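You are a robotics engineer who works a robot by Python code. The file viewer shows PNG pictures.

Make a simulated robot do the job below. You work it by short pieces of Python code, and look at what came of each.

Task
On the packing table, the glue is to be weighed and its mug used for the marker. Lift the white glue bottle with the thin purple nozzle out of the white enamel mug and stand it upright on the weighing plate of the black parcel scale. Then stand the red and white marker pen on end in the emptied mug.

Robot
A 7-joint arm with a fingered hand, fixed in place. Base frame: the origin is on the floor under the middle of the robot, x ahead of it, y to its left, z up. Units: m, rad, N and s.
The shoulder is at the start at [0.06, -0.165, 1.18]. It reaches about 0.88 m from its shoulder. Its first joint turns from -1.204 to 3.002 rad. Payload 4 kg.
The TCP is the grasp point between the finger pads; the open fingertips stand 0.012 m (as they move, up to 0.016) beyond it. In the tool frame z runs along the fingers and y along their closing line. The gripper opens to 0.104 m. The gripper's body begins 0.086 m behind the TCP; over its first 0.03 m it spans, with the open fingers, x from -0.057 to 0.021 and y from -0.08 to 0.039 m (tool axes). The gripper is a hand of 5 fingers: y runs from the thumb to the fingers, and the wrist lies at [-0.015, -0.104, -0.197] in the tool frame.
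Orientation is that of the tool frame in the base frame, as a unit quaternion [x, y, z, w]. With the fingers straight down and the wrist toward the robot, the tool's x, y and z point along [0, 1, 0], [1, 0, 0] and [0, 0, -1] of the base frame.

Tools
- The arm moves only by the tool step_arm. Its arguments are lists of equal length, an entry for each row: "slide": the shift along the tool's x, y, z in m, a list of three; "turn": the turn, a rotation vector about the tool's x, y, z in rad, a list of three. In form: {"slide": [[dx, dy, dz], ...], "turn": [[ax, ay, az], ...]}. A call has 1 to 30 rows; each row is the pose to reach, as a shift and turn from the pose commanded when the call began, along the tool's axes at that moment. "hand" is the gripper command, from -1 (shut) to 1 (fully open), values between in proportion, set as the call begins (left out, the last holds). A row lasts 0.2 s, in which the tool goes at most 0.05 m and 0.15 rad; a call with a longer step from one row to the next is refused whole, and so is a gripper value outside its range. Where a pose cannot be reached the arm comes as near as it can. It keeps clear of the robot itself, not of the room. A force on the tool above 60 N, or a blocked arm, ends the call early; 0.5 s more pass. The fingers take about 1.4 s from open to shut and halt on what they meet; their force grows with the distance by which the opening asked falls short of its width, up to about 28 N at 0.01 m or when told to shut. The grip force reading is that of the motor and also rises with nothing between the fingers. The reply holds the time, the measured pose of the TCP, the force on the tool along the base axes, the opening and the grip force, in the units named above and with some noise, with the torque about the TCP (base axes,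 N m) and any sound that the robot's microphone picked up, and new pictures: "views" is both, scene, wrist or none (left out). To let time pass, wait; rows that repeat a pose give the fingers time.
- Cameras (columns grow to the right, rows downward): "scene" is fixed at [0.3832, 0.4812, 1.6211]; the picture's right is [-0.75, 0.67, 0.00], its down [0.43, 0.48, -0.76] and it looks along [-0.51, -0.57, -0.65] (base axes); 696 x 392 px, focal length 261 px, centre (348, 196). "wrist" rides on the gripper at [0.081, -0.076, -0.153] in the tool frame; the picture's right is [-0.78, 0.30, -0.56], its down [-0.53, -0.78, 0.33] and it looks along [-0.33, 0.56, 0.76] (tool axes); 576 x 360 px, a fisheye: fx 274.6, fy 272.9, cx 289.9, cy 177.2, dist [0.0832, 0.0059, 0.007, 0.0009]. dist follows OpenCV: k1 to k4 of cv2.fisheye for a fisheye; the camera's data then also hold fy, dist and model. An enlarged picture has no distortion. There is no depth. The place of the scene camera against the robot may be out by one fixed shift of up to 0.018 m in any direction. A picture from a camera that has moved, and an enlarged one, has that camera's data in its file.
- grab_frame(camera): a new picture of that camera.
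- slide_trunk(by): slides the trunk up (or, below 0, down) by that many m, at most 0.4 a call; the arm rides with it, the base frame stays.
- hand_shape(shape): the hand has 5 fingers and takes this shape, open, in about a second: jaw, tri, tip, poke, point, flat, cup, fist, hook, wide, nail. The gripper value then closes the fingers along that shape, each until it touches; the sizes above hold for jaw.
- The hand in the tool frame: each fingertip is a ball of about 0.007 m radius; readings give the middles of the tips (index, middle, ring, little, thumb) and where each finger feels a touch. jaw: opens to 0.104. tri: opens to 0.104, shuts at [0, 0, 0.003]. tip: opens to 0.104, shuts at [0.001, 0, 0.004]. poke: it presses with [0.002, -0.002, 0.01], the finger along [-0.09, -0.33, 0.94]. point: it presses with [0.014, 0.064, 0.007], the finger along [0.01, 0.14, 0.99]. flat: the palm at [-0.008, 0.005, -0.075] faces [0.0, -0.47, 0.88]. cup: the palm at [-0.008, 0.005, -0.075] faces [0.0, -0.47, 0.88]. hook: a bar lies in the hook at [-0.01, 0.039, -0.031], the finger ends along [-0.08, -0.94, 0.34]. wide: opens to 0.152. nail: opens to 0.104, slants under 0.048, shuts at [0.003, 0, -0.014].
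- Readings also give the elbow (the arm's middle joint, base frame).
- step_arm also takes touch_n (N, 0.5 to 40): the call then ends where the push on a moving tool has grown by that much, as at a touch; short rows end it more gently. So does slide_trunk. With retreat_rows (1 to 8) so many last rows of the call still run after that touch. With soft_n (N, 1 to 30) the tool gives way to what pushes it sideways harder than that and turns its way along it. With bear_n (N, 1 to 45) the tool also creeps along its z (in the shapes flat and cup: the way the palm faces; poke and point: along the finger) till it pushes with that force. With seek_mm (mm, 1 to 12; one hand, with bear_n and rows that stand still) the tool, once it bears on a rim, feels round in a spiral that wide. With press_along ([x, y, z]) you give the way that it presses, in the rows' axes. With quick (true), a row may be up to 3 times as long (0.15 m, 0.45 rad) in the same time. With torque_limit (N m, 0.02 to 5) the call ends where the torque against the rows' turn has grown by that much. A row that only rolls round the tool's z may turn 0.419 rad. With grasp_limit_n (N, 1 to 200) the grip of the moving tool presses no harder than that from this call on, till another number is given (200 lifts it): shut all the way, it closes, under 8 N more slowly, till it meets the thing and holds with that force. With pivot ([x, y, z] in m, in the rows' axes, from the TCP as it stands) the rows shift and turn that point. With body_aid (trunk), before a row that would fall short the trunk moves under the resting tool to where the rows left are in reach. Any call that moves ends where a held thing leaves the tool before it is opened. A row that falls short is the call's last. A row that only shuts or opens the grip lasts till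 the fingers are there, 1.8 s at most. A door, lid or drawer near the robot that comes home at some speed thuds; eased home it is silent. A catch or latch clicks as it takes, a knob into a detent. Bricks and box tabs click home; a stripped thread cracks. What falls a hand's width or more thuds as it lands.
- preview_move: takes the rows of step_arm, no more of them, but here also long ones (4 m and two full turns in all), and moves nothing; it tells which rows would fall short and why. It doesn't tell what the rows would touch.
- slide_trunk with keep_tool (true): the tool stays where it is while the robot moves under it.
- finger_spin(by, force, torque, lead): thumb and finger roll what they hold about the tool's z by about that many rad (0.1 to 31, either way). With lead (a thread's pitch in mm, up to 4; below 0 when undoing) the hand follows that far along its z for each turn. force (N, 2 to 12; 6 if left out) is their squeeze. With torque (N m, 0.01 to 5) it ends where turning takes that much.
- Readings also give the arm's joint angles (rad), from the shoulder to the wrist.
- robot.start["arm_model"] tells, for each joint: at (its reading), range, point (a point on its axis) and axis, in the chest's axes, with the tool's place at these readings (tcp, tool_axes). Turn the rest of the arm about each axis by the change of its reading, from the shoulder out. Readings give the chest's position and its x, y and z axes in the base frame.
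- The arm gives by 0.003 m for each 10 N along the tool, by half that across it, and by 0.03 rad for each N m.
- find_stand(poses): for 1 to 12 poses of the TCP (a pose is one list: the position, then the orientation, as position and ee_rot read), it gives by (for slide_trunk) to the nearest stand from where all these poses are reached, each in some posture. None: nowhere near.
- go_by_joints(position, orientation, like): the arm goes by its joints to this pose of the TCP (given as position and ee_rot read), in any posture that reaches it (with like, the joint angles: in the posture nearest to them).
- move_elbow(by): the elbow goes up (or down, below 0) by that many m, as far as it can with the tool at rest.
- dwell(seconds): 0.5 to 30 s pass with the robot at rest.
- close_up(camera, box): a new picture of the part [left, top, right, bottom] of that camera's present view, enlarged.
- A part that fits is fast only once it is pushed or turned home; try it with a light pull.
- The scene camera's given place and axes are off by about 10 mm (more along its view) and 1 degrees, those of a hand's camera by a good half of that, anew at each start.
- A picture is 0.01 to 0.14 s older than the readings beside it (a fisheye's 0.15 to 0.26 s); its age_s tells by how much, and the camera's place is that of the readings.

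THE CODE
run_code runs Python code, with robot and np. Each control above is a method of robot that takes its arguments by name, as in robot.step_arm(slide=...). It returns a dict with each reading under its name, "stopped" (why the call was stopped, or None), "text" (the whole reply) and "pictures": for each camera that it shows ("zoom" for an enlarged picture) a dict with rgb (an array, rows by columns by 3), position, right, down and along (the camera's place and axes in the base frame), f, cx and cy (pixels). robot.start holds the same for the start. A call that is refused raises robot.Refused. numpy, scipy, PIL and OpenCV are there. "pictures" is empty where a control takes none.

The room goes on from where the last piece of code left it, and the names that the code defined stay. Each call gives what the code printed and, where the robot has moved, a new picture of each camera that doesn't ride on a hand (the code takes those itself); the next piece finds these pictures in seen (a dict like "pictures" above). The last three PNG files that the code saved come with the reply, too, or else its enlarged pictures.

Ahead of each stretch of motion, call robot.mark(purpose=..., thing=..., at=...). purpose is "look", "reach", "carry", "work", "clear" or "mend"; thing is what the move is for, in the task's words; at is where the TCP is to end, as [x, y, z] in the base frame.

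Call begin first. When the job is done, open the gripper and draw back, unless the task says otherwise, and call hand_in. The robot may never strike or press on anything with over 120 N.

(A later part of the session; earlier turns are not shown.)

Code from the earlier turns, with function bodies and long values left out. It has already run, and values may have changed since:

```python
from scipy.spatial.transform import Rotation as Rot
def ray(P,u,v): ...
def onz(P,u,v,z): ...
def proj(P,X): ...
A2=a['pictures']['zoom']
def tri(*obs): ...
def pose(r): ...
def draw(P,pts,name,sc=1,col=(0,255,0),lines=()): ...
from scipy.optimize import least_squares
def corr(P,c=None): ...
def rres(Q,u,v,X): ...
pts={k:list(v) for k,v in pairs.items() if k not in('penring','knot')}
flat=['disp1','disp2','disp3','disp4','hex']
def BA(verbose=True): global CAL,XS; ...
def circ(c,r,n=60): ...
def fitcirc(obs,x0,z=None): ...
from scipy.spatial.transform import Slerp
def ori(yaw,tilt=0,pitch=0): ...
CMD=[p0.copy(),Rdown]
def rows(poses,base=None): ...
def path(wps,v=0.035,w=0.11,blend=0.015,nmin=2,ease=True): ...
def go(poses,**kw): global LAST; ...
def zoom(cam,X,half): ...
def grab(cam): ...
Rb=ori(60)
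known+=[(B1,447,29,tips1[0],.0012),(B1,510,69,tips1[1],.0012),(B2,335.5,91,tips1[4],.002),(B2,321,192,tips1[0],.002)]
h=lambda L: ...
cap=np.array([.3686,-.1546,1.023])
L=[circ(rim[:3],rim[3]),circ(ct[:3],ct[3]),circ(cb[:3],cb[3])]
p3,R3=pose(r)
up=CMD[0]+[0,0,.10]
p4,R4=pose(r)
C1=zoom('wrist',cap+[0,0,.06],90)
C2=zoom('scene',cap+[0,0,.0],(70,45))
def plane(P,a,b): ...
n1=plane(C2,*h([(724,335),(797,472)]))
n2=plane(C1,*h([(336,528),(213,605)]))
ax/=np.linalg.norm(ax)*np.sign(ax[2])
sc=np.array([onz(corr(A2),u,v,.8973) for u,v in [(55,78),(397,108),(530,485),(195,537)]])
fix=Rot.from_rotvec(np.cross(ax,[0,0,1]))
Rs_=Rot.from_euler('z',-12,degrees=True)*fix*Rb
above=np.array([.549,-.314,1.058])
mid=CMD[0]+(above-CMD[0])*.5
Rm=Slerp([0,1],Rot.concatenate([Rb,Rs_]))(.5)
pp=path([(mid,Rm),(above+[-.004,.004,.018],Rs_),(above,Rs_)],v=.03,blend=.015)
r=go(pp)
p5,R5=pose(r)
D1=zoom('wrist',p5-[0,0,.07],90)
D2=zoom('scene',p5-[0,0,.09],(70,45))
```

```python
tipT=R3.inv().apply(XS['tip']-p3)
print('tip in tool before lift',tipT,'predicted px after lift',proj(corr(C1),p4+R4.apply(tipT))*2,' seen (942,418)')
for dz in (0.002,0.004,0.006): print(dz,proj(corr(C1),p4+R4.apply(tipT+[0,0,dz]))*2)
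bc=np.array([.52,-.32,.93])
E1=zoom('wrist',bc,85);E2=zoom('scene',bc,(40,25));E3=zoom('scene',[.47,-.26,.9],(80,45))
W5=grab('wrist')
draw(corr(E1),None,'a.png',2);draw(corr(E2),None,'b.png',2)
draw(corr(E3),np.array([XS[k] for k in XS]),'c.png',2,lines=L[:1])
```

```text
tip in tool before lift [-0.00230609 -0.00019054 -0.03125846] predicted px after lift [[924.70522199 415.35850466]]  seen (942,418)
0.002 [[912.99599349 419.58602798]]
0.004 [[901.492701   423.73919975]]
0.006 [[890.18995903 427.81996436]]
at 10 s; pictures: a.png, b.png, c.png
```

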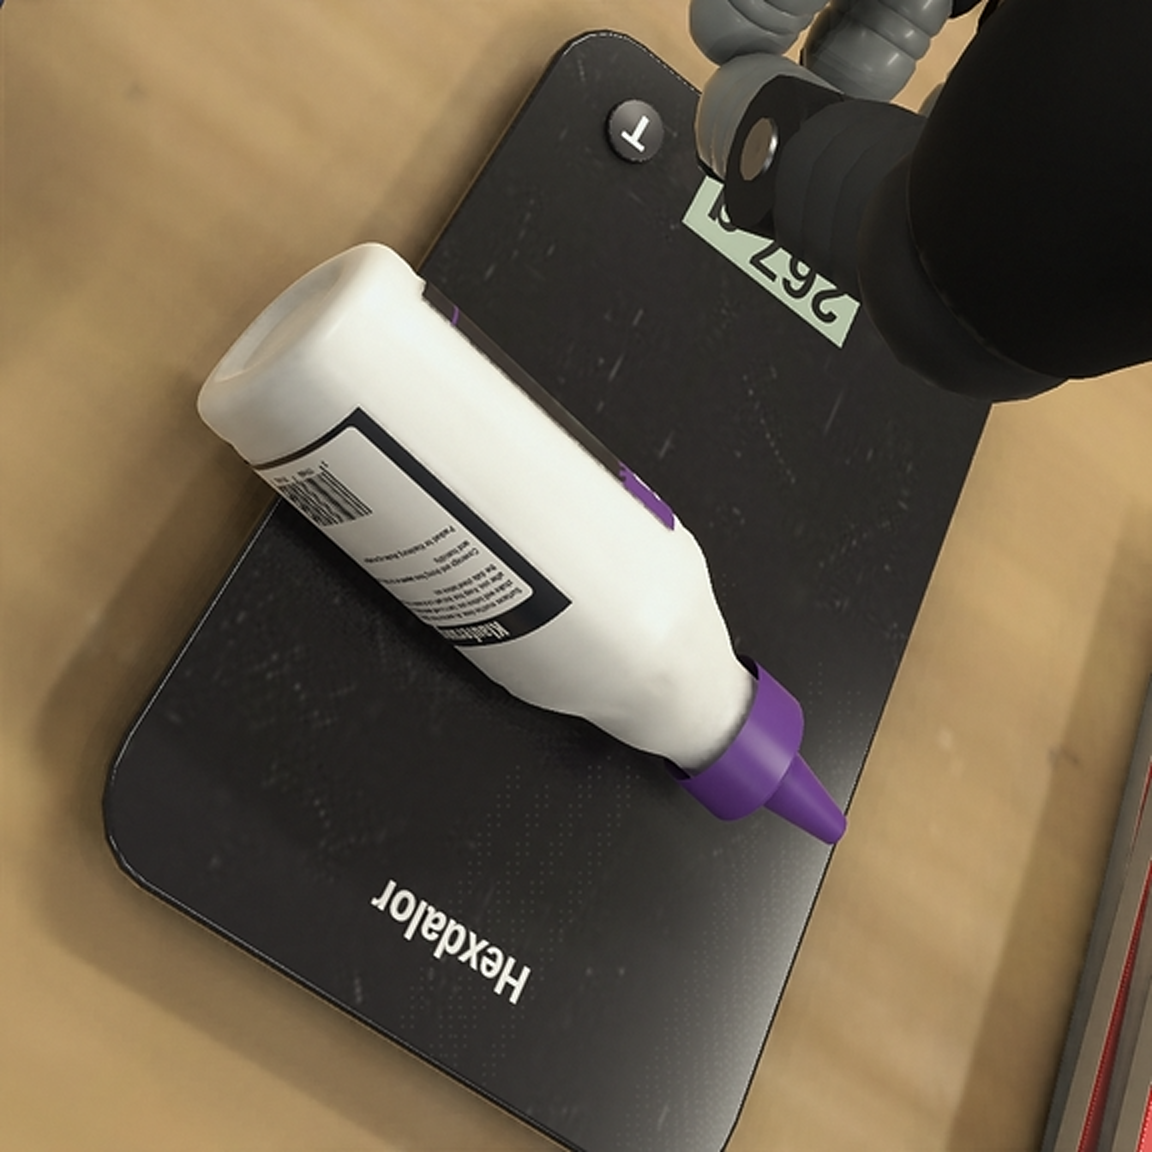

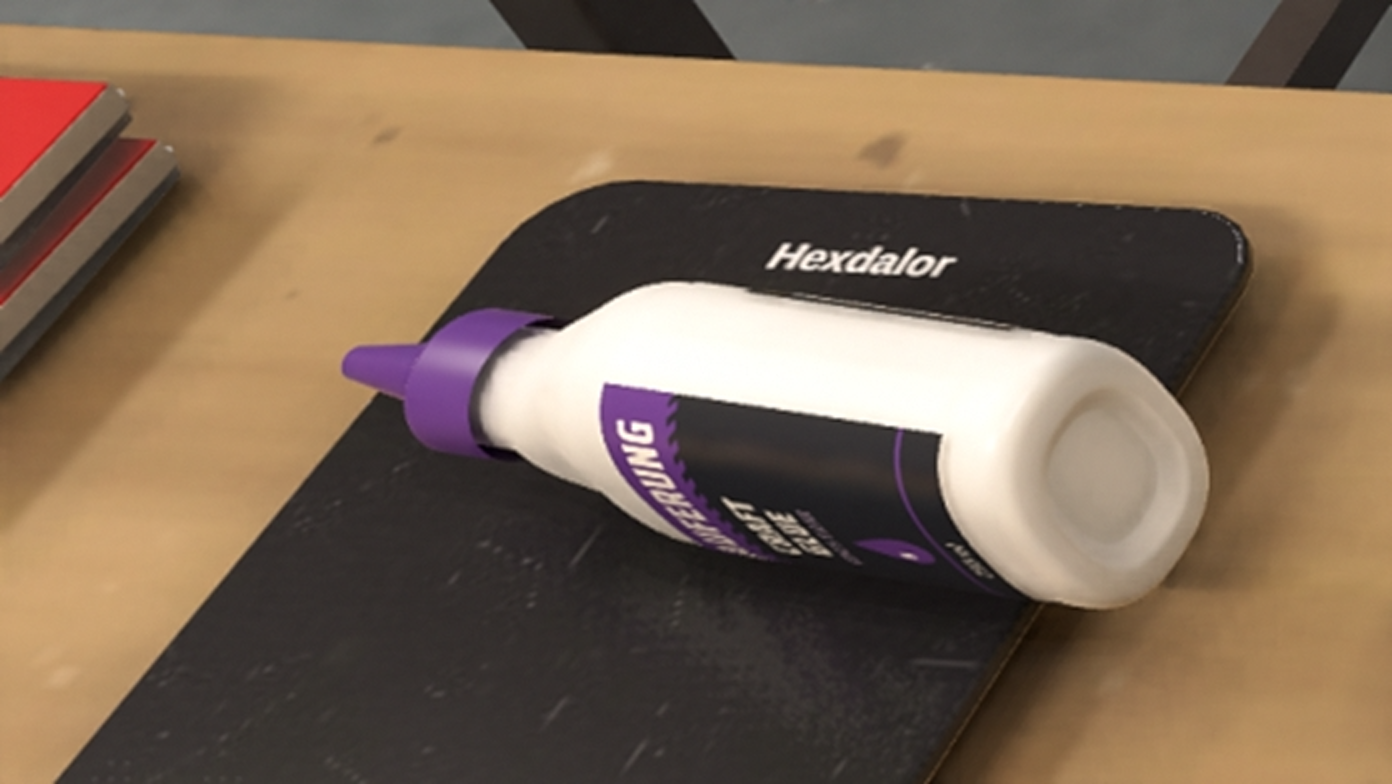

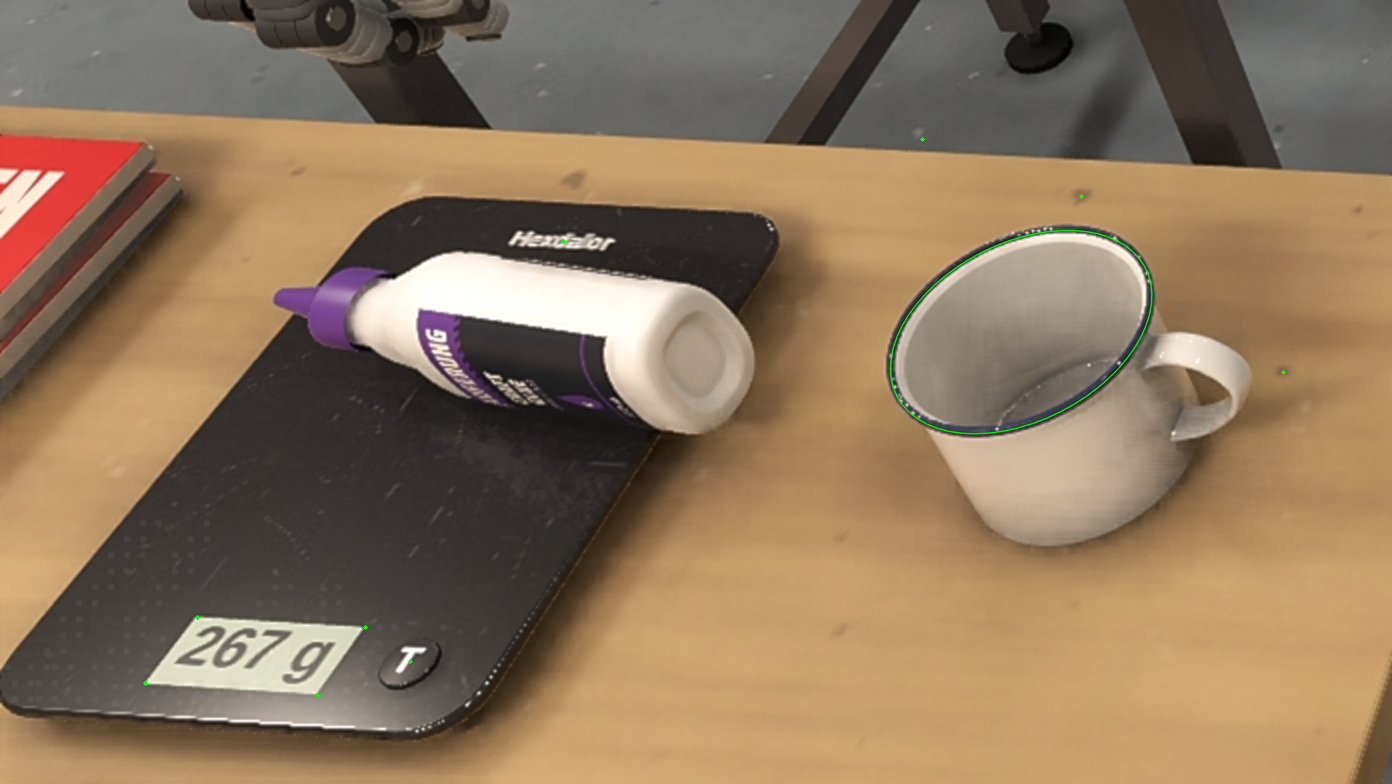

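```python
def H(u,v): return (u/2-.25,v/2-.25)
pts['T']+=[(E1,*H(636,131))];pts['disp1']+=[(E1,*H(682,221)),(E3,*H(366,627))];pts['disp2']+=[(E1,*H(842,347)),(E3,*H(197,617))];pts['disp3']+=[(E3,*H(145,684))]
pts['hex']+=[(E1,*H(451,940))]
new={'fl_top':((E2,*H(604,384)),(E1,*H(671,529))),'fl_bot':((E2,*H(942,434)),(E1,*H(424,283))),'bl_top':((E2,*H(747,289)),(E1,*H(572,602))),'bl_bot':((E2,*H(1020,328)),(E1,*H(359,407))),'noz':((E2,*H(347,364)),(E1,*H(840,832))),'base':((E2,*H(1103,475)),(E1,*H(283,322)))}
for k in new: pts[k]=list(new[k])
BA()
```

```text
cost 22.43059184149434 CAL [-0.0088  0.0022  0.0002  0.0049 -0.004  -0.0004  0.0018  0.0023 -0.0092
 -0.0036 -0.0212 -0.0006]
tip [ 0.3672 -0.1551  1.0593] sd [0.0009 0.0008 0.0014] [np.float64(0.6), np.float64(0.4), np.float64(1.0), np.float64(0.6)]
T [ 0.5702 -0.2113  0.9019] sd [0.0017 0.0011 0.0021] [np.float64(0.3), np.float64(0.3), np.float64(0.6)]
disp1 [ 0.5795 -0.2369  0.9004] sd [0.0017 0.0011 0.002 ] [np.float64(1.0), np.float64(0.8), np.float64(0.3), np.float64(0.2)]
disp2 [ 0.6223 -0.2794  0.9006] sd [0.0019 0.0013 0.002 ] [np.float64(0.3), np.float64(0.9), np.float64(1.5), np.float64(0.7), np.float64(0.4)]
disp3 [ 0.6392 -0.2621  0.9007] sd [0.0021 0.0014 0.002 ] [np.float64(0.6), np.float64(0.7), np.float64(0.8), np.float64(0.2)]
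disp4 [ 0.5968 -0.22    0.9001] sd [0.0019 0.0014 0.002 ] [np.float64(1.2), np.float64(0.8)]
hex [ 0.4856 -0.375   0.9005] sd [0.0015 0.0012 0.0021] [np.float64(0.4), np.float64(0.9), np.float64(1.1)]
penlogo [ 0.7184 -0.1355  0.8983] sd [0.0025 0.0017 0.0024] [np.float64(0.4), np.float64(0.4)]
knot [ 0.3214 -0.2782  0.8829] sd [0.001  0.0009 0.0024] [np.float64(0.2), np.float64(0.4), np.float64(0.5)]
knot2 [ 0.2966 -0.1419  0.8813] sd [0.0009 0.001  0.0024] [np.float64(0.4), np.float64(0.3), np.float64(0.3)]
corner [ 0.1705 -0.1558  0.8795] sd [0.0011 0.0011 0.0029] [np.float64(0.2), np.float64(0.2)]
fl_top [ 0.5233 -0.3023  0.9615] sd [0.0015 0.0013 0.0022] [np.float64(0.5), np.float64(0.5)]
fl_bot [ 0.4762 -0.2422  0.9642] sd [0.0013 0.0011 0.002 ] [np.float64(0.9), np.float64(0.9)]
bl_top [ 0.4968 -0.3093  0.9621] sd [0.0014 0.0013 0.0023] [np.float64(0.2), np.float64(0.2)]
bl_bot [ 0.4588 -0.2626  0.962 ] sd [0.0012 0.0011 0.0021] [np.float64(0.0), np.float64(0.0)]
noz [ 0.5688 -0.3806  0.9307] sd [0.002  0.0018 0.0027] [np.float64(0.3), np.float64(0.3)]
base [ 0.4578 -0.2432  0.9334] sd [0.0012 0.0011 0.0022] [np.float64(1.9), np.float64(1.9)]
[np.float64(0.9), np.float64(2.2), np.float64(0.7), np.float64(1.0), np.float64(0.4), np.float64(1.8), np.float64(1.1), np.float64(0.8), np.float64(2.0), np.float64(0.3)]
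at 10 s; pictures: none, as the robot has not moved
```

```python
bb=XS['base'].copy();nz=XS['noz'].copy()
mids=[(XS['fl_top']+XS['bl_top'])/2,(XS['fl_bot']+XS['bl_bot'])/2]
u=nz-bb;u[2]=0;u/=np.linalg.norm(u);nrm=np.array([-u[1],u[0],0])
print(u,[(k,round((XS[k]-bb)@u,4),round((XS[k]-bb)@nrm,4)) for k in new])
yawb=np.degrees(np.arctan2(nrm[1],nrm[0]));print(yawb)
a_=35
Rg=ori(yawb,a_);print('tool z',Rg.apply([0,0,1]),'x',Rg.apply([1,0,0]))
G=bb+.065*u;G[2]=.934
print(G)
for yw in (40,60,75):
    Rp=ori(yw,a_-90);Pp=np.array([.547,-.313,.9645])
    seq=[(G+[0,0,.07],Rg),(G,Rg),(G+[0,0,.03],Rg),((G+Pp)/2+[0,0,.045],ori((yw+yawb)/2,a_-45)),(Pp+[0,0,.02],Rp),(Pp,Rp),(Pp+Rp.apply([0,0,-.08]),Rp)]
    print(yw,robot.preview_move(**rows(seq))['text'])
```

```text
[ 0.62868273 -0.7776619   0.        ] [('fl_top', np.float64(0.0871), np.float64(0.0138)), ('fl_bot', np.float64(0.0108), np.float64(0.0149)), ('bl_top', np.float64(0.0759), np.float64(-0.0111)), ('bl_bot', np.float64(0.0157), np.float64(-0.0114)), ('noz', np.float64(0.1766), np.float64(-0.0)), ('base', np.float64(0.0), np.float64(0.0))]
38.95300311040467
tool z [-0.3605976   0.44604854 -0.81915204] x [-0.51498674  0.63702334  0.57357644]
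[ 0.49863895 -0.2937779   0.934     ]
40 every row is in reach
fingertips at the last pose, as now bent (base frame): [[0.509, -0.261, 1.003], [0.517, -0.267, 1.017], [0.519, -0.273, 1.032], [0.52, -0.272, 1.052], [0.5, -0.272, 1.008]]
60 every row is in reach
fingertips at the last pose, as now bent (base frame): [[0.493, -0.278, 1.003], [0.503, -0.28, 1.017], [0.507, -0.286, 1.032], [0.507, -0.284, 1.052], [0.488, -0.291, 1.008]]
75 every row is in reach
fingertips at the last pose, as now bent (base frame): [[0.485, -0.293, 1.003], [0.496, -0.293, 1.017], [0.501, -0.297, 1.032], [0.5, -0.295, 1.052], [0.484, -0.307, 1.008]]
at 10 s; pictures: scene
```

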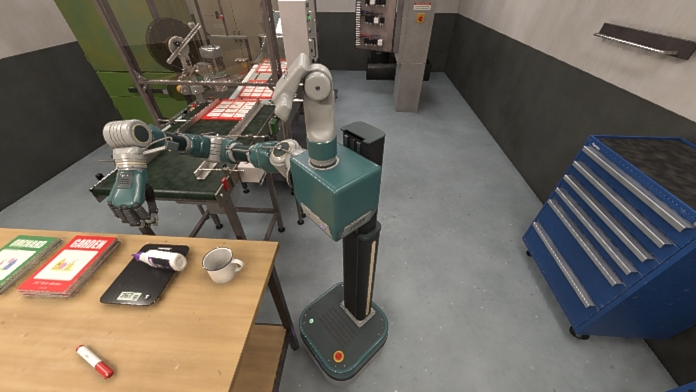

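```python
G=G+.001*nrm
pre=G+Rg.apply([0,0,-.03])+[0,0,.035]
robot.mark(purpose='mend',thing='white glue bottle',at=G.tolist())
r=go(path([(pre,Rg)],v=.028,w=.11),hand=0.55)
p6,R6=pose(r);tips6=p6+R6.apply(np.array(r['fingertips']))
F1=zoom('wrist',G,110);F2=zoom('scene',G+[0,0,.03],(50,30))
Q=np.array([XS[k] for k in list(new)+['T','disp1','disp2','disp3','hex']])
draw(corr(F1),np.r_[Q,tips6,[G]],'a.png',2);draw(corr(F2),np.r_[Q,tips6,[G]],'b.png',2)
print(pre,p6)
```

```text
clock: 12.5
position: [0.5122, -0.308, 0.9929]
ee_rot: [0.408, 0.86, 0.132, -0.274]
force: [0.1, 0.3, 1.1]
moment: [-0.02, -0.02, -0.03]
grip_width: 0.0819
grip_force: 0.0
shape: jaw
fingertips: [[0.0057, 0.0473, 0.0035], [-0.0109, 0.0482, 0.0045], [-0.0272, 0.0475, 0.0005], [-0.0425, 0.045, -0.0126], [0.0, -0.0491, 0.0033]]
joint angles: [0.829, 1.091, -0.557, 1.342, 1.998, -1.52, -0.354]
elbow: [0.1918, -0.4653, 1.0815]
joints allow a turn about the tool's z of: [2.967, -0.873]
trunk travel left (down, up): [-0.675, 0.235]
chest position: [0.0036, -0.0043, 1.1813]
chest axes: [[1.0, 0.0, -0.0023], [0.0, 1.0, 0.0039], [0.0023, -0.0039, 1.0]]
[ 0.51023454 -0.30653067  0.99357456] [ 0.5122 -0.308   0.9929]
at 13 s; pictures: scene, a.png, b.png
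```

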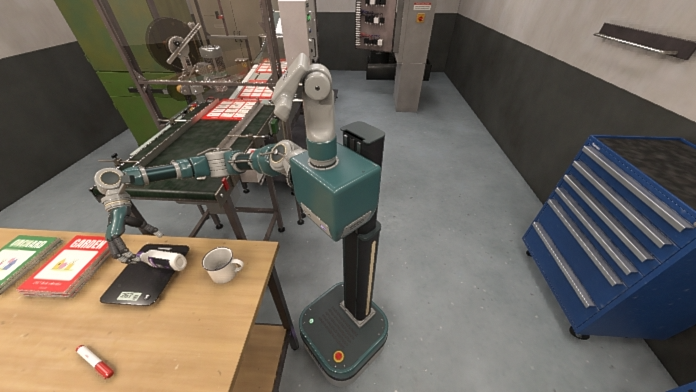

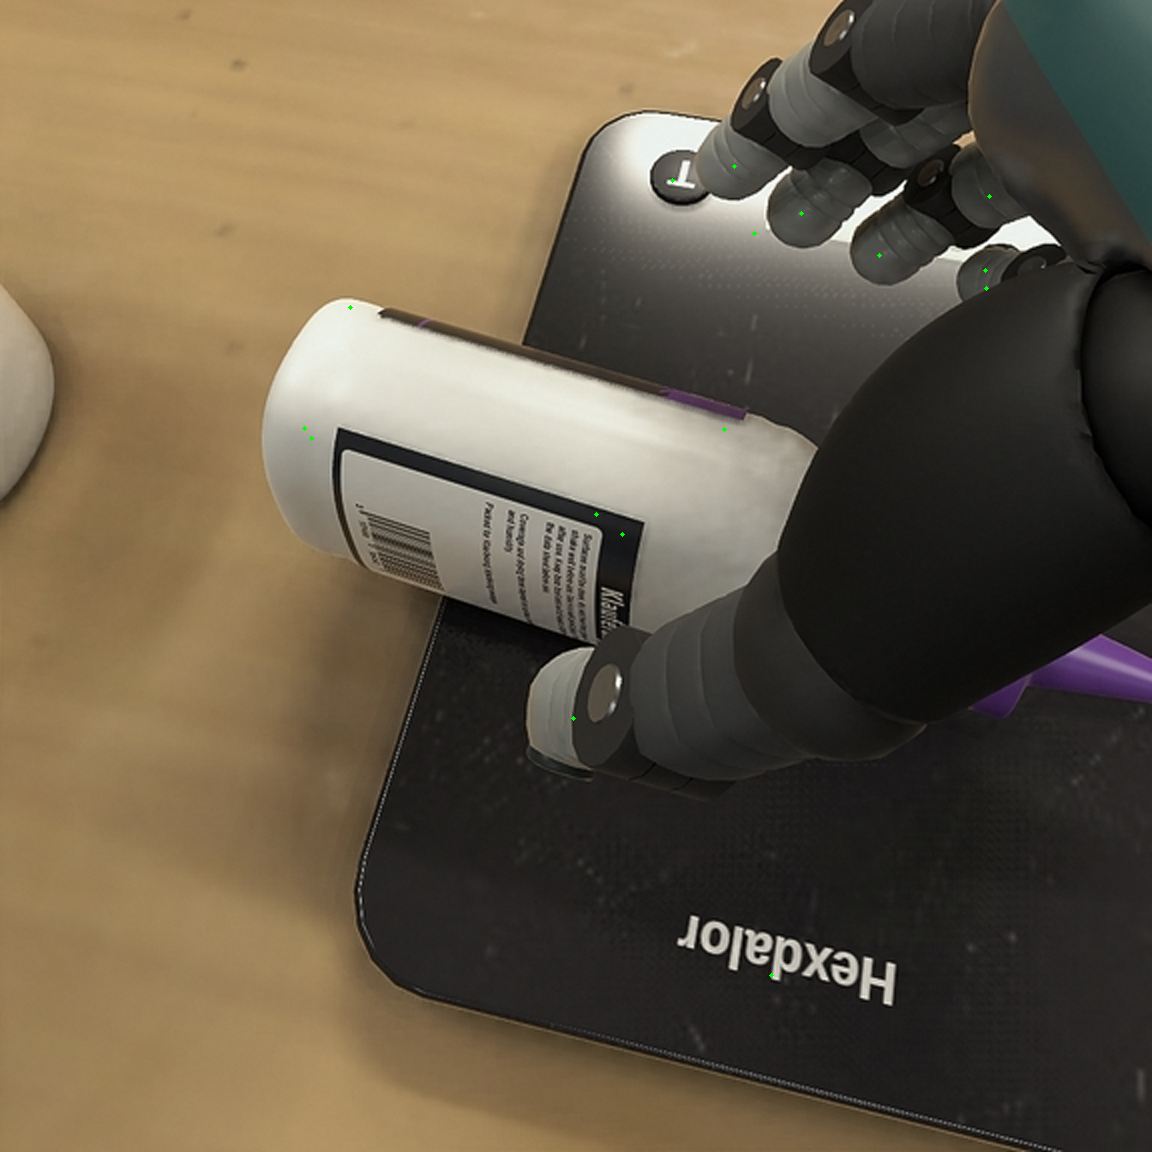

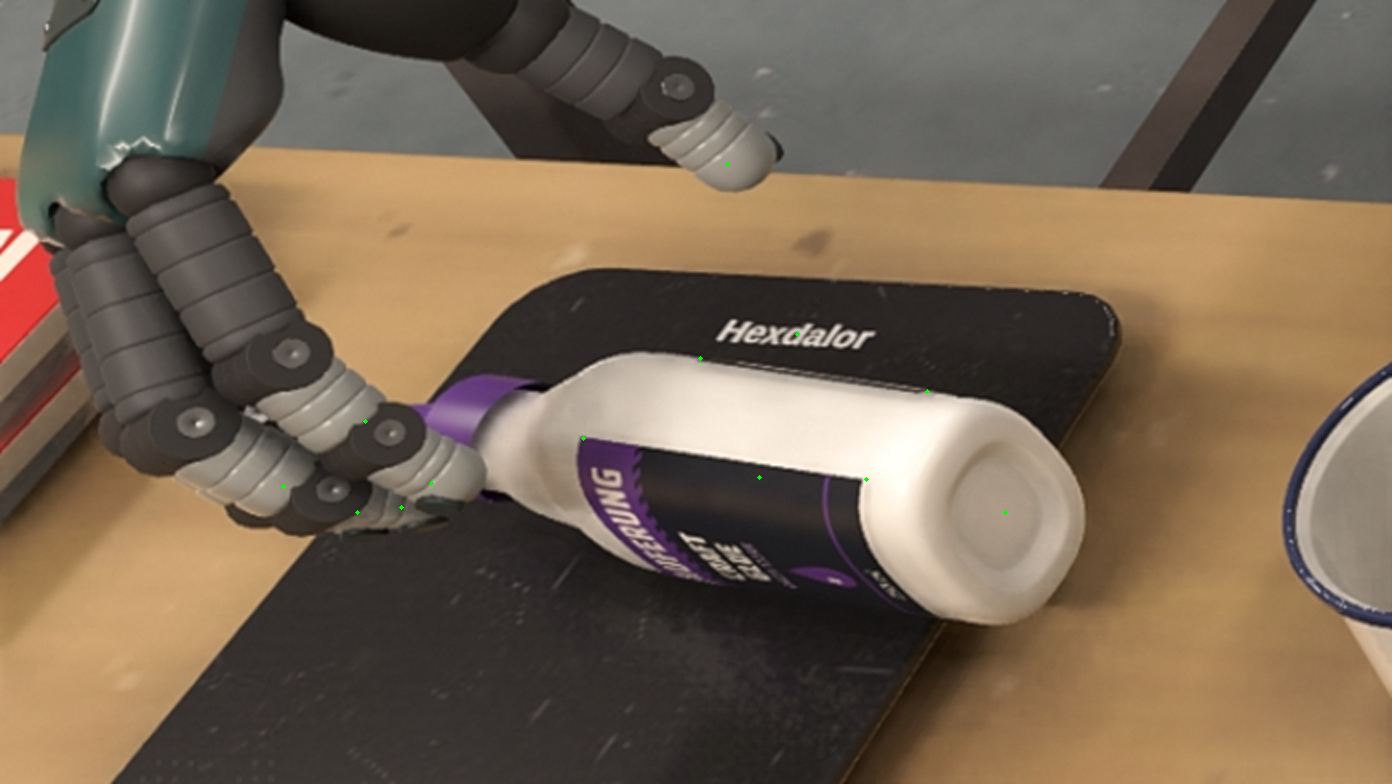

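```python
pts['T']+=[(F1,*H(682,176))];pts['hex']+=[(F1,*H(787,960))]
pts['fl_top']+=[(F1,*H(744,420))];pts['fl_bot']+=[(F1,*H(378,318))];pts['bl_top']+=[(F1,*H(644,522))];pts['bl_bot']+=[(F1,*H(338,428))]
known+=[(F2,*H(738,155),tips6[4],.002),(F2,*H(453,478),tips6[0],.002)]
def vkey(P): return tuple(np.round(P['position'],4))
VIEW={}
def corr(P,c=None,view=None):
    c=CAL if c is None else c;view=VIEW if view is None else view
    k=c[:6] if P['cam']=='s' else c[6:12]+view.get(vkey(P),0)
    M=np.array([P['right'],P['down'],P['along']]).T
    U,_,Vt=np.linalg.svd(M);M=U@Vt
    M2=M@Rot.from_rotvec(k[3:]).as_matrix()
    Q=dict(P);Q['position']=np.array(P['position'])+M@k[:3];Q['right'],Q['down'],Q['along']=M2.T
    return Q
def BA(show=None):
    global CAL,XS,VIEW
    names=list(pts);vs=sorted({vkey(o[0]) for n in names for o in pts[n] if o[0]['cam']=='w'});nv=6*len(vs)
    x0=np.concatenate([CAL,np.zeros(nv)]+[tri(*pts[n])[0] for n in names])
    sig=np.r_[[.011,.011,.015]+[.012]*3+[.004,.004,.006]+[.008]*3,([.001]*3+[.002]*3)*len(vs)]
    def f(x):
        c=x[:12];vw=dict(zip(vs,x[12:12+nv].reshape(-1,6)));r=[x[:12+nv]/sig];cache={}
        def C(P):
            if id(P) not in cache: cache[id(P)]=corr(P,c,vw)
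            return cache[id(P)]
        for P,u,v,X,s in known: r.append(rres(C(P),u,v,X)/s/1.3)
        X=dict(zip(names,x[12+nv:].reshape(-1,3)))
        for n in names:
            for P,u,v in pts[n]: r.append(rres(C(P),u,v,X[n])/(.0025 if n in('base',) or (n[:2]=='bl' and P['cam']=='s') else .0007))
        zs=np.array([X[n][2] for n in flat]);r.append((zs-zs.mean())/.0005)
        return np.concatenate(r)
    s=least_squares(f,x0,x_scale=.01)
    CAL=s.x[:12];VIEW=dict(zip(vs,s.x[12:12+nv].reshape(-1,6)));XS=dict(zip(names,s.x[12+nv:].reshape(-1,3)))
    sd=np.sqrt(np.diag(np.linalg.inv(s.jac.T@s.jac)))[12+nv:]
    print('cost',round(s.cost,1),'CAL',CAL.round(4));print(np.array(list(VIEW.values())).round(4))
    for i,n in enumerate(names):
        if show is None or n in show: print(n,XS[n].round(4),'sd',sd[3*i:3+3*i].round(4),[round(float(np.linalg.norm(rres(corr(P),u,v,XS[n])))*1e3,1) for P,u,v in pts[n]])
    print([round(float(np.linalg.norm(rres(corr(P),u,v,X)))*1e3,1) for P,u,v,X,s in known])
BA()
```

```text
cost 24.9 CAL [-0.0023 -0.0021 -0.0057 -0.0014 -0.0074 -0.0002  0.0004  0.0035 -0.0099
  0.0013 -0.0146 -0.0017]
[[ 0.0003  0.     -0.0004  0.0005 -0.0008  0.0001]
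 [-0.0006 -0.0001 -0.0004 -0.0012 -0.0002 -0.0002]
 [ 0.001   0.0004  0.0013  0.0008  0.0006 -0.0002]
 [-0.0006 -0.0001 -0.0007 -0.0001 -0.0005  0.0002]]
tip [ 0.3678 -0.1548  1.0579] sd [0.001  0.0009 0.0012] [0.3, 0.2, 0.7, 0.4]
T [ 0.5744 -0.2103  0.9002] sd [0.0014 0.0012 0.0016] [0.3, 0.2, 0.2, 0.2]
disp1 [ 0.5839 -0.2363  0.8986] sd [0.0015 0.0012 0.0017] [1.0, 1.0, 0.2, 0.2]
disp2 [ 0.6273 -0.2793  0.8987] sd [0.0016 0.0013 0.0017] [0.3, 0.7, 0.4, 0.9, 0.3]
disp3 [ 0.6443 -0.262   0.8987] sd [0.0017 0.0013 0.0017] [0.4, 0.6, 0.1, 0.1]
disp4 [ 0.6014 -0.2192  0.8982] sd [0.0016 0.0013 0.0017] [1.0, 0.7]
hex [ 0.4892 -0.3751  0.8986] sd [0.0012 0.0011 0.0017] [0.4, 0.5, 0.9, 0.4]
penlogo [ 0.7241 -0.1337  0.8969] sd [0.0021 0.0017 0.002 ] [0.1, 0.1]
knot [ 0.323  -0.2786  0.8793] sd [0.001  0.001  0.0019] [0.1, 0.5, 0.5]
knot2 [ 0.2977 -0.1414  0.8771] sd [0.0011 0.0012 0.0019] [0.4, 0.4, 0.0]
corner [ 0.1702 -0.1556  0.8748] sd [0.0013 0.0013 0.0023] [0.1, 0.1]
fl_top [ 0.5269 -0.3023  0.9602] sd [0.0012 0.001  0.0015] [0.4, 0.6, 0.2]
fl_bot [ 0.4796 -0.2433  0.9606] sd [0.0011 0.001  0.0014] [1.0, 1.6, 1.2]
bl_top [ 0.5004 -0.3091  0.9607] sd [0.0012 0.001  0.002 ] [0.3, 0.3, 0.3]
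bl_bot [ 0.4625 -0.2623  0.9602] sd [0.0011 0.001  0.0018] [1.0, 0.4, 0.5]
noz [ 0.5731 -0.3807  0.9294] sd [0.0016 0.0016 0.0021] [0.2, 0.2]
base [ 0.461  -0.2429  0.9315] sd [0.0022 0.0026 0.0041] [1.6, 1.6]
[0.4, 2.2, 0.7, 0.7, 0.4, 2.3, 0.9, 0.5, 1.9, 1.0, 0.1, 1.9]
at 13 s; pictures: none, as the robot has not moved
```

```python
u=XS['fl_top']-XS['fl_bot']+XS['bl_top']-XS['bl_bot'];u[2]=0;u/=np.linalg.norm(u);nrm=np.array([-u[1],u[0],0])
bb=XS['noz']-.1766*u;bb[2]=.9305
off=np.mean([(XS[k]-bb)@nrm for k in('fl_top','fl_bot','bl_top','bl_bot')]);print(u,off)
bb+=.6*off*nrm
yawb=np.degrees(np.arctan2(nrm[1],nrm[0]));Rg=ori(yawb,a_)
G=bb+.0635*u;G[2]=.9335;print(G,yawb)
robot.mark(purpose='mend',thing='white glue bottle',at=G.tolist())
r=go(path([(G,Rg)],v=.018),hand=0.3)
p7,R7=pose(r);tips7=p7+R7.apply(np.array(r['fingertips']))
F3=zoom('wrist',G,110);F4=zoom('scene',G+[0,0,.02],(50,30))
Q=np.array([XS[k] for k in list(new)+['T','disp1','disp2','disp3','hex']])
draw(corr(F3),np.r_[Q,tips7,[G]],'a.png',2);draw(corr(F4),np.r_[Q,tips7,[G]],'b.png',2)
print([(round((t-bb)@u,4),round((t-bb)@nrm,4),round(t[2]-bb[2],4)) for t in tips7])
```

```text
[ 0.62709184 -0.77894533  0.        ] 0.0007870966907222521
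[ 0.50250685 -0.2923495   0.9335    ] 38.83588831476189
clock: 14.2
position: [0.5042, -0.2934, 0.9316]
ee_rot: [0.408, 0.86, 0.132, -0.275]
force: [0.9, 0.3, -0.5]
moment: [-0.01, 0.0, 0.01]
grip_width: 0.0686
grip_force: 0.1
shape: jaw
fingertips: [[0.006, 0.0396, 0.0041], [-0.011, 0.0411, 0.0039], [-0.0283, 0.0419, 0.0], [-0.0419, 0.0432, -0.0127], [0.0005, -0.0409, 0.0026]]
joint angles: [0.7, 1.093, -0.586, 1.382, 2.005, -1.391, -0.428]
elbow: [0.1797, -0.4625, 1.0686]
joints allow a turn about the tool's z of: [3.142, -1.047]
trunk travel left (down, up): [-0.675, 0.235]
chest position: [0.0017, -0.0043, 1.1811]
chest axes: [[1.0, 0.0, -0.0022], [0.0, 1.0, 0.0039], [0.0022, -0.0039, 1.0]]
[(np.float64(0.0579), np.float64(0.0402), np.float64(0.0014)), (np.float64(0.0718), np.float64(0.0418), np.float64(-0.0084)), (np.float64(0.0881), np.float64(0.0427), np.float64(-0.0152)), (np.float64(0.1066), np.float64(0.0442), np.float64(-0.0128)), (np.float64(0.0637), np.float64(-0.0402), np.float64(-0.0008))]
at 14 s; pictures: scene, a.png, b.png
```

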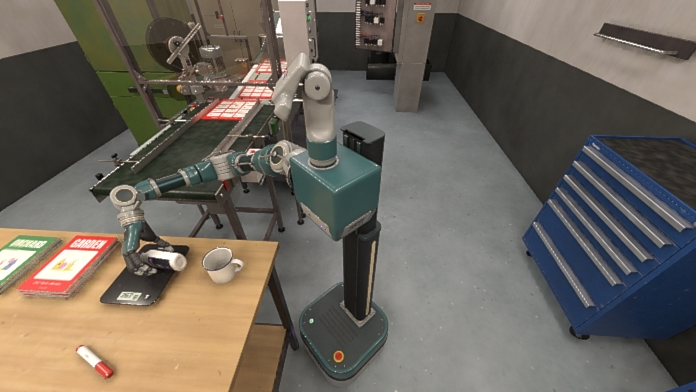

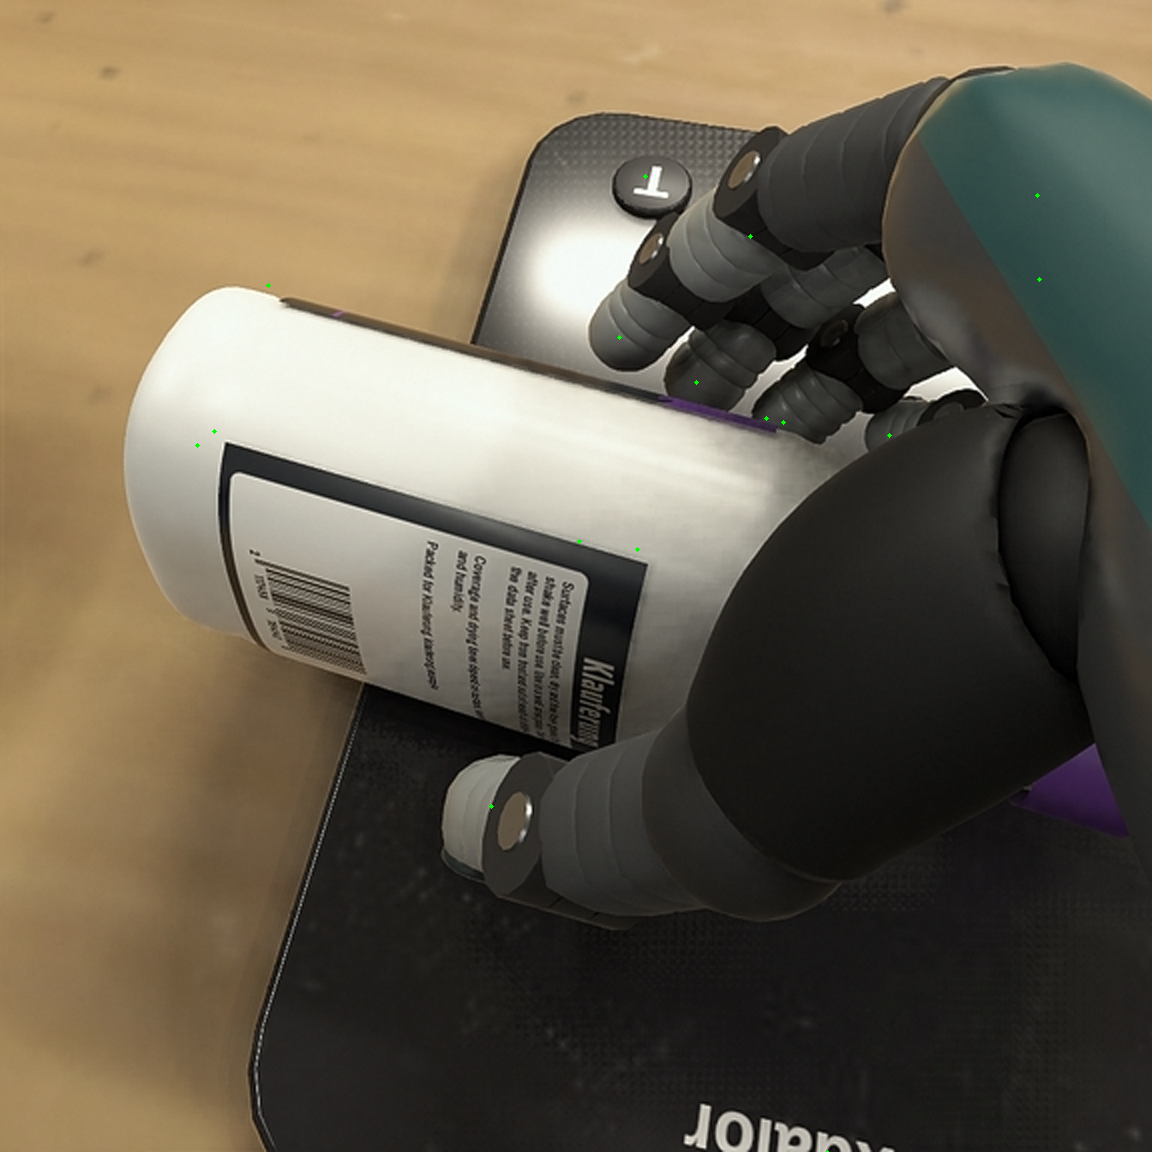

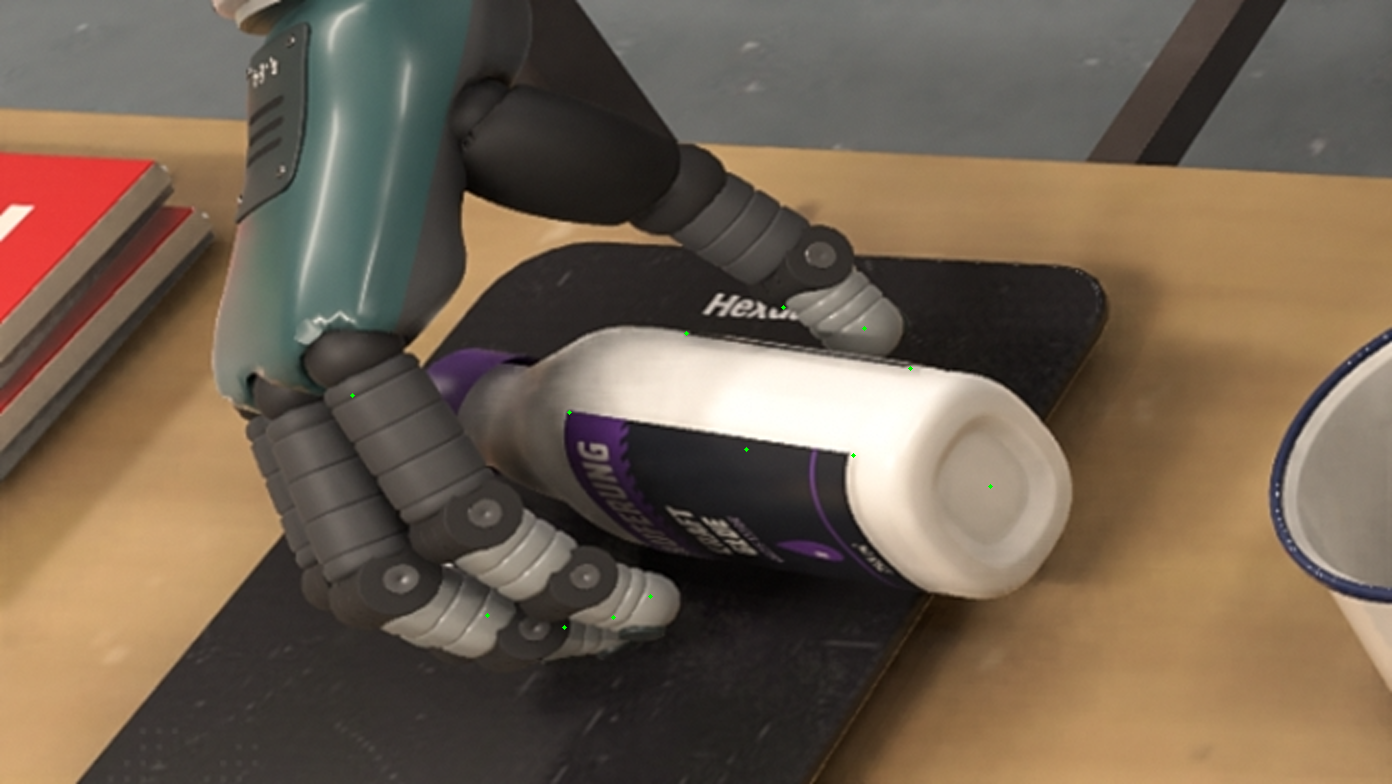

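```python
G2=CMD[0]+[0,0,.002]
robot.mark(purpose='mend',thing='white glue bottle',at=G2.tolist())
r=go([(G2,Rg)]*7,hand=-1,grasp_limit_n=22)
p8,R8=pose(r);tips8=p8+R8.apply(np.array(r['fingertips']))
F5=zoom('wrist',G,110);F6=zoom('scene',G+[0,0,.02],(50,30))
draw(corr(F5),np.r_[Q,tips8],'a.png',2);draw(corr(F6),np.r_[Q,tips8],'b.png',2)
print(np.array([((t-bb)@u,(t-bb)@nrm,t[2]-bb[2]) for t in tips8]).round(4))
```

```text
clock: 16.0
position: [0.5038, -0.2939, 0.9352]
ee_rot: [0.408, 0.861, 0.133, -0.274]
force: [0.2, 0.7, 2.1]
mean force: [0.29, 0.04, 0.12]
moment: [0.01, 0.04, 0.0]
grip_width: 0.0334
grip_force: 21.5
shape: jaw
fingertips: [[0.0058, 0.0237, 0.0042], [-0.0104, 0.0226, 0.0036], [-0.0276, 0.0192, -0.0004], [-0.0433, 0.0188, -0.0119], [0.0012, -0.0283, 0.003]]
touch: [[0.0059, 0.0182, 0.0036], [-0.0098, 0.0166, 0.0034], [-0.0274, 0.0149, 0.0009], -, [-0.0001, -0.0238, 0.0034]]
joint angles: [0.703, 1.093, -0.586, 1.384, 2.005, -1.393, -0.422]
elbow: [0.1758, -0.4623, 1.0648]
joints allow a turn about the tool's z of: [3.142, -1.047]
trunk travel left (down, up): [-0.675, 0.235]
chest position: [0.0017, -0.0043, 1.181]
chest axes: [[1.0, 0.0, -0.0021], [0.0, 1.0, 0.0039], [0.0021, -0.0039, 1.0]]
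[[ 0.0582  0.0237  0.0048]
 [ 0.0718  0.0227 -0.0041]
 [ 0.0881  0.0195 -0.0109]
 [ 0.1076  0.0192 -0.0106]
 [ 0.063  -0.0283  0.0028]]
at 16 s; pictures: scene, a.png, b.png
```

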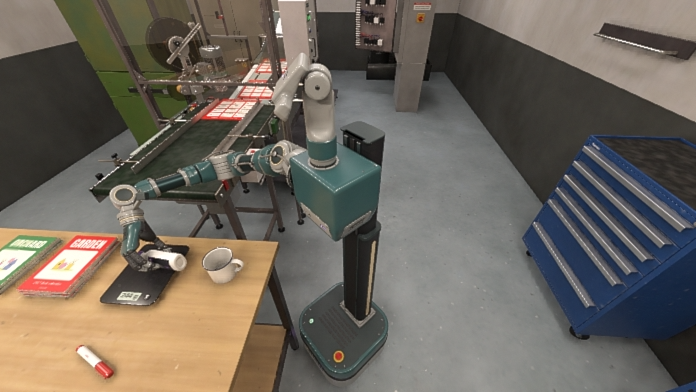

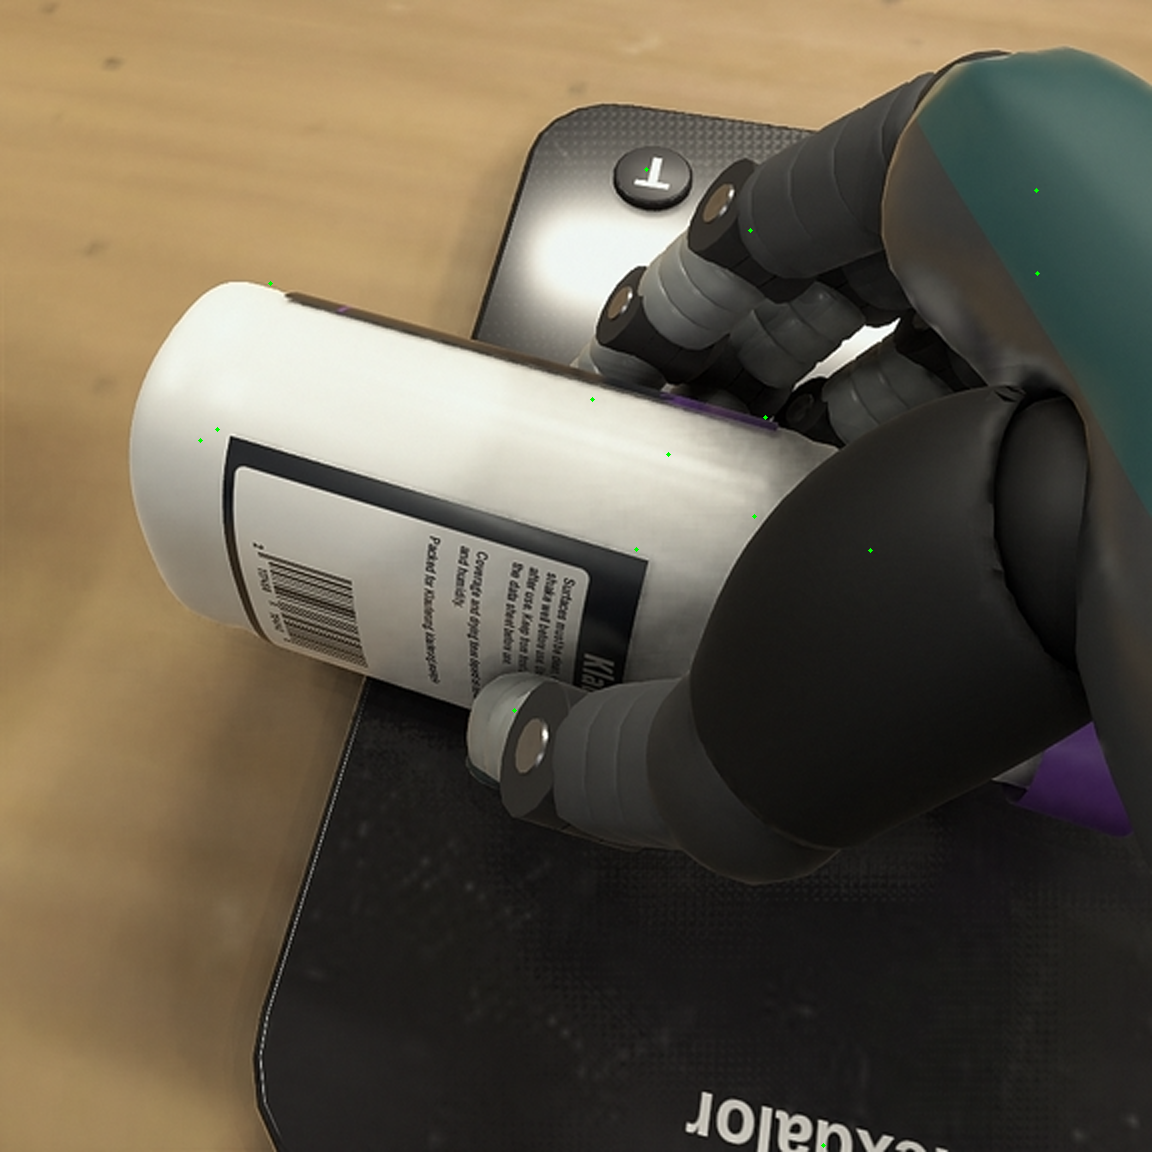

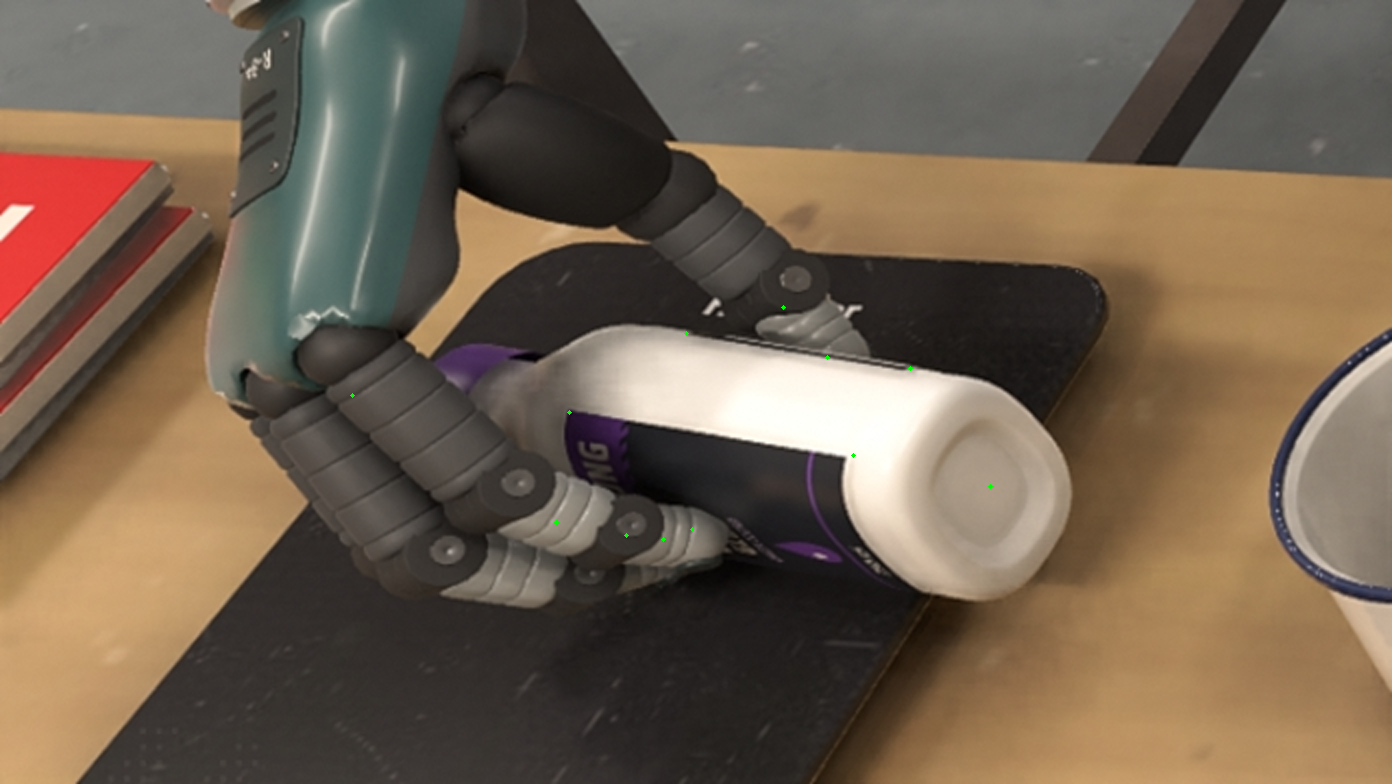

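```python
up=CMD[0]+[.003,-.002,.02]
robot.mark(purpose='mend',thing='white glue bottle',at=up.tolist())
r=go(path([(up,Rg)],v=.01))
p9,R9=pose(r)
QT=R8.inv().apply(np.array([XS[k] for k in new])-p8)
F7=zoom('wrist',p9,110);F8=zoom('scene',p9+[0,0,.02],(50,30))
draw(corr(F7),p9+R9.apply(QT),'a.png',2);draw(corr(F8),p9+R9.apply(QT),'b.png',2)
```

```text
clock: 17.3
position: [0.5058, -0.2942, 0.9553]
ee_rot: [0.408, 0.861, 0.133, -0.274]
force: [-0.3, -0.1, -2.9]
moment: [-0.02, -0.04, -0.03]
grip_width: 0.0292
grip_force: 22.3
shape: jaw
fingertips: [[0.0056, 0.0224, 0.0032], [-0.0114, 0.0213, 0.0047], [-0.028, 0.0188, -0.0003], [-0.0434, 0.0169, -0.0124], [0.0012, -0.0283, 0.003]]
touch: [[0.0066, 0.0181, 0.0036], [-0.0106, 0.0167, 0.0028], [-0.0267, 0.0147, 0.0003], -, [-0.0007, -0.0243, 0.0038]]
joint angles: [0.74, 1.1, -0.576, 1.391, 2.005, -1.426, -0.387]
elbow: [0.1855, -0.4613, 1.0693]
joints allow a turn about the tool's z of: [3.142, -1.047]
trunk travel left (down, up): [-0.675, 0.235]
chest position: [0.0021, -0.0044, 1.181]
chest axes: [[1.0, 0.0, -0.0024], [0.0, 1.0, 0.004], [0.0024, -0.004, 1.0]]
at 17 s; pictures: scene, a.png, b.png
```

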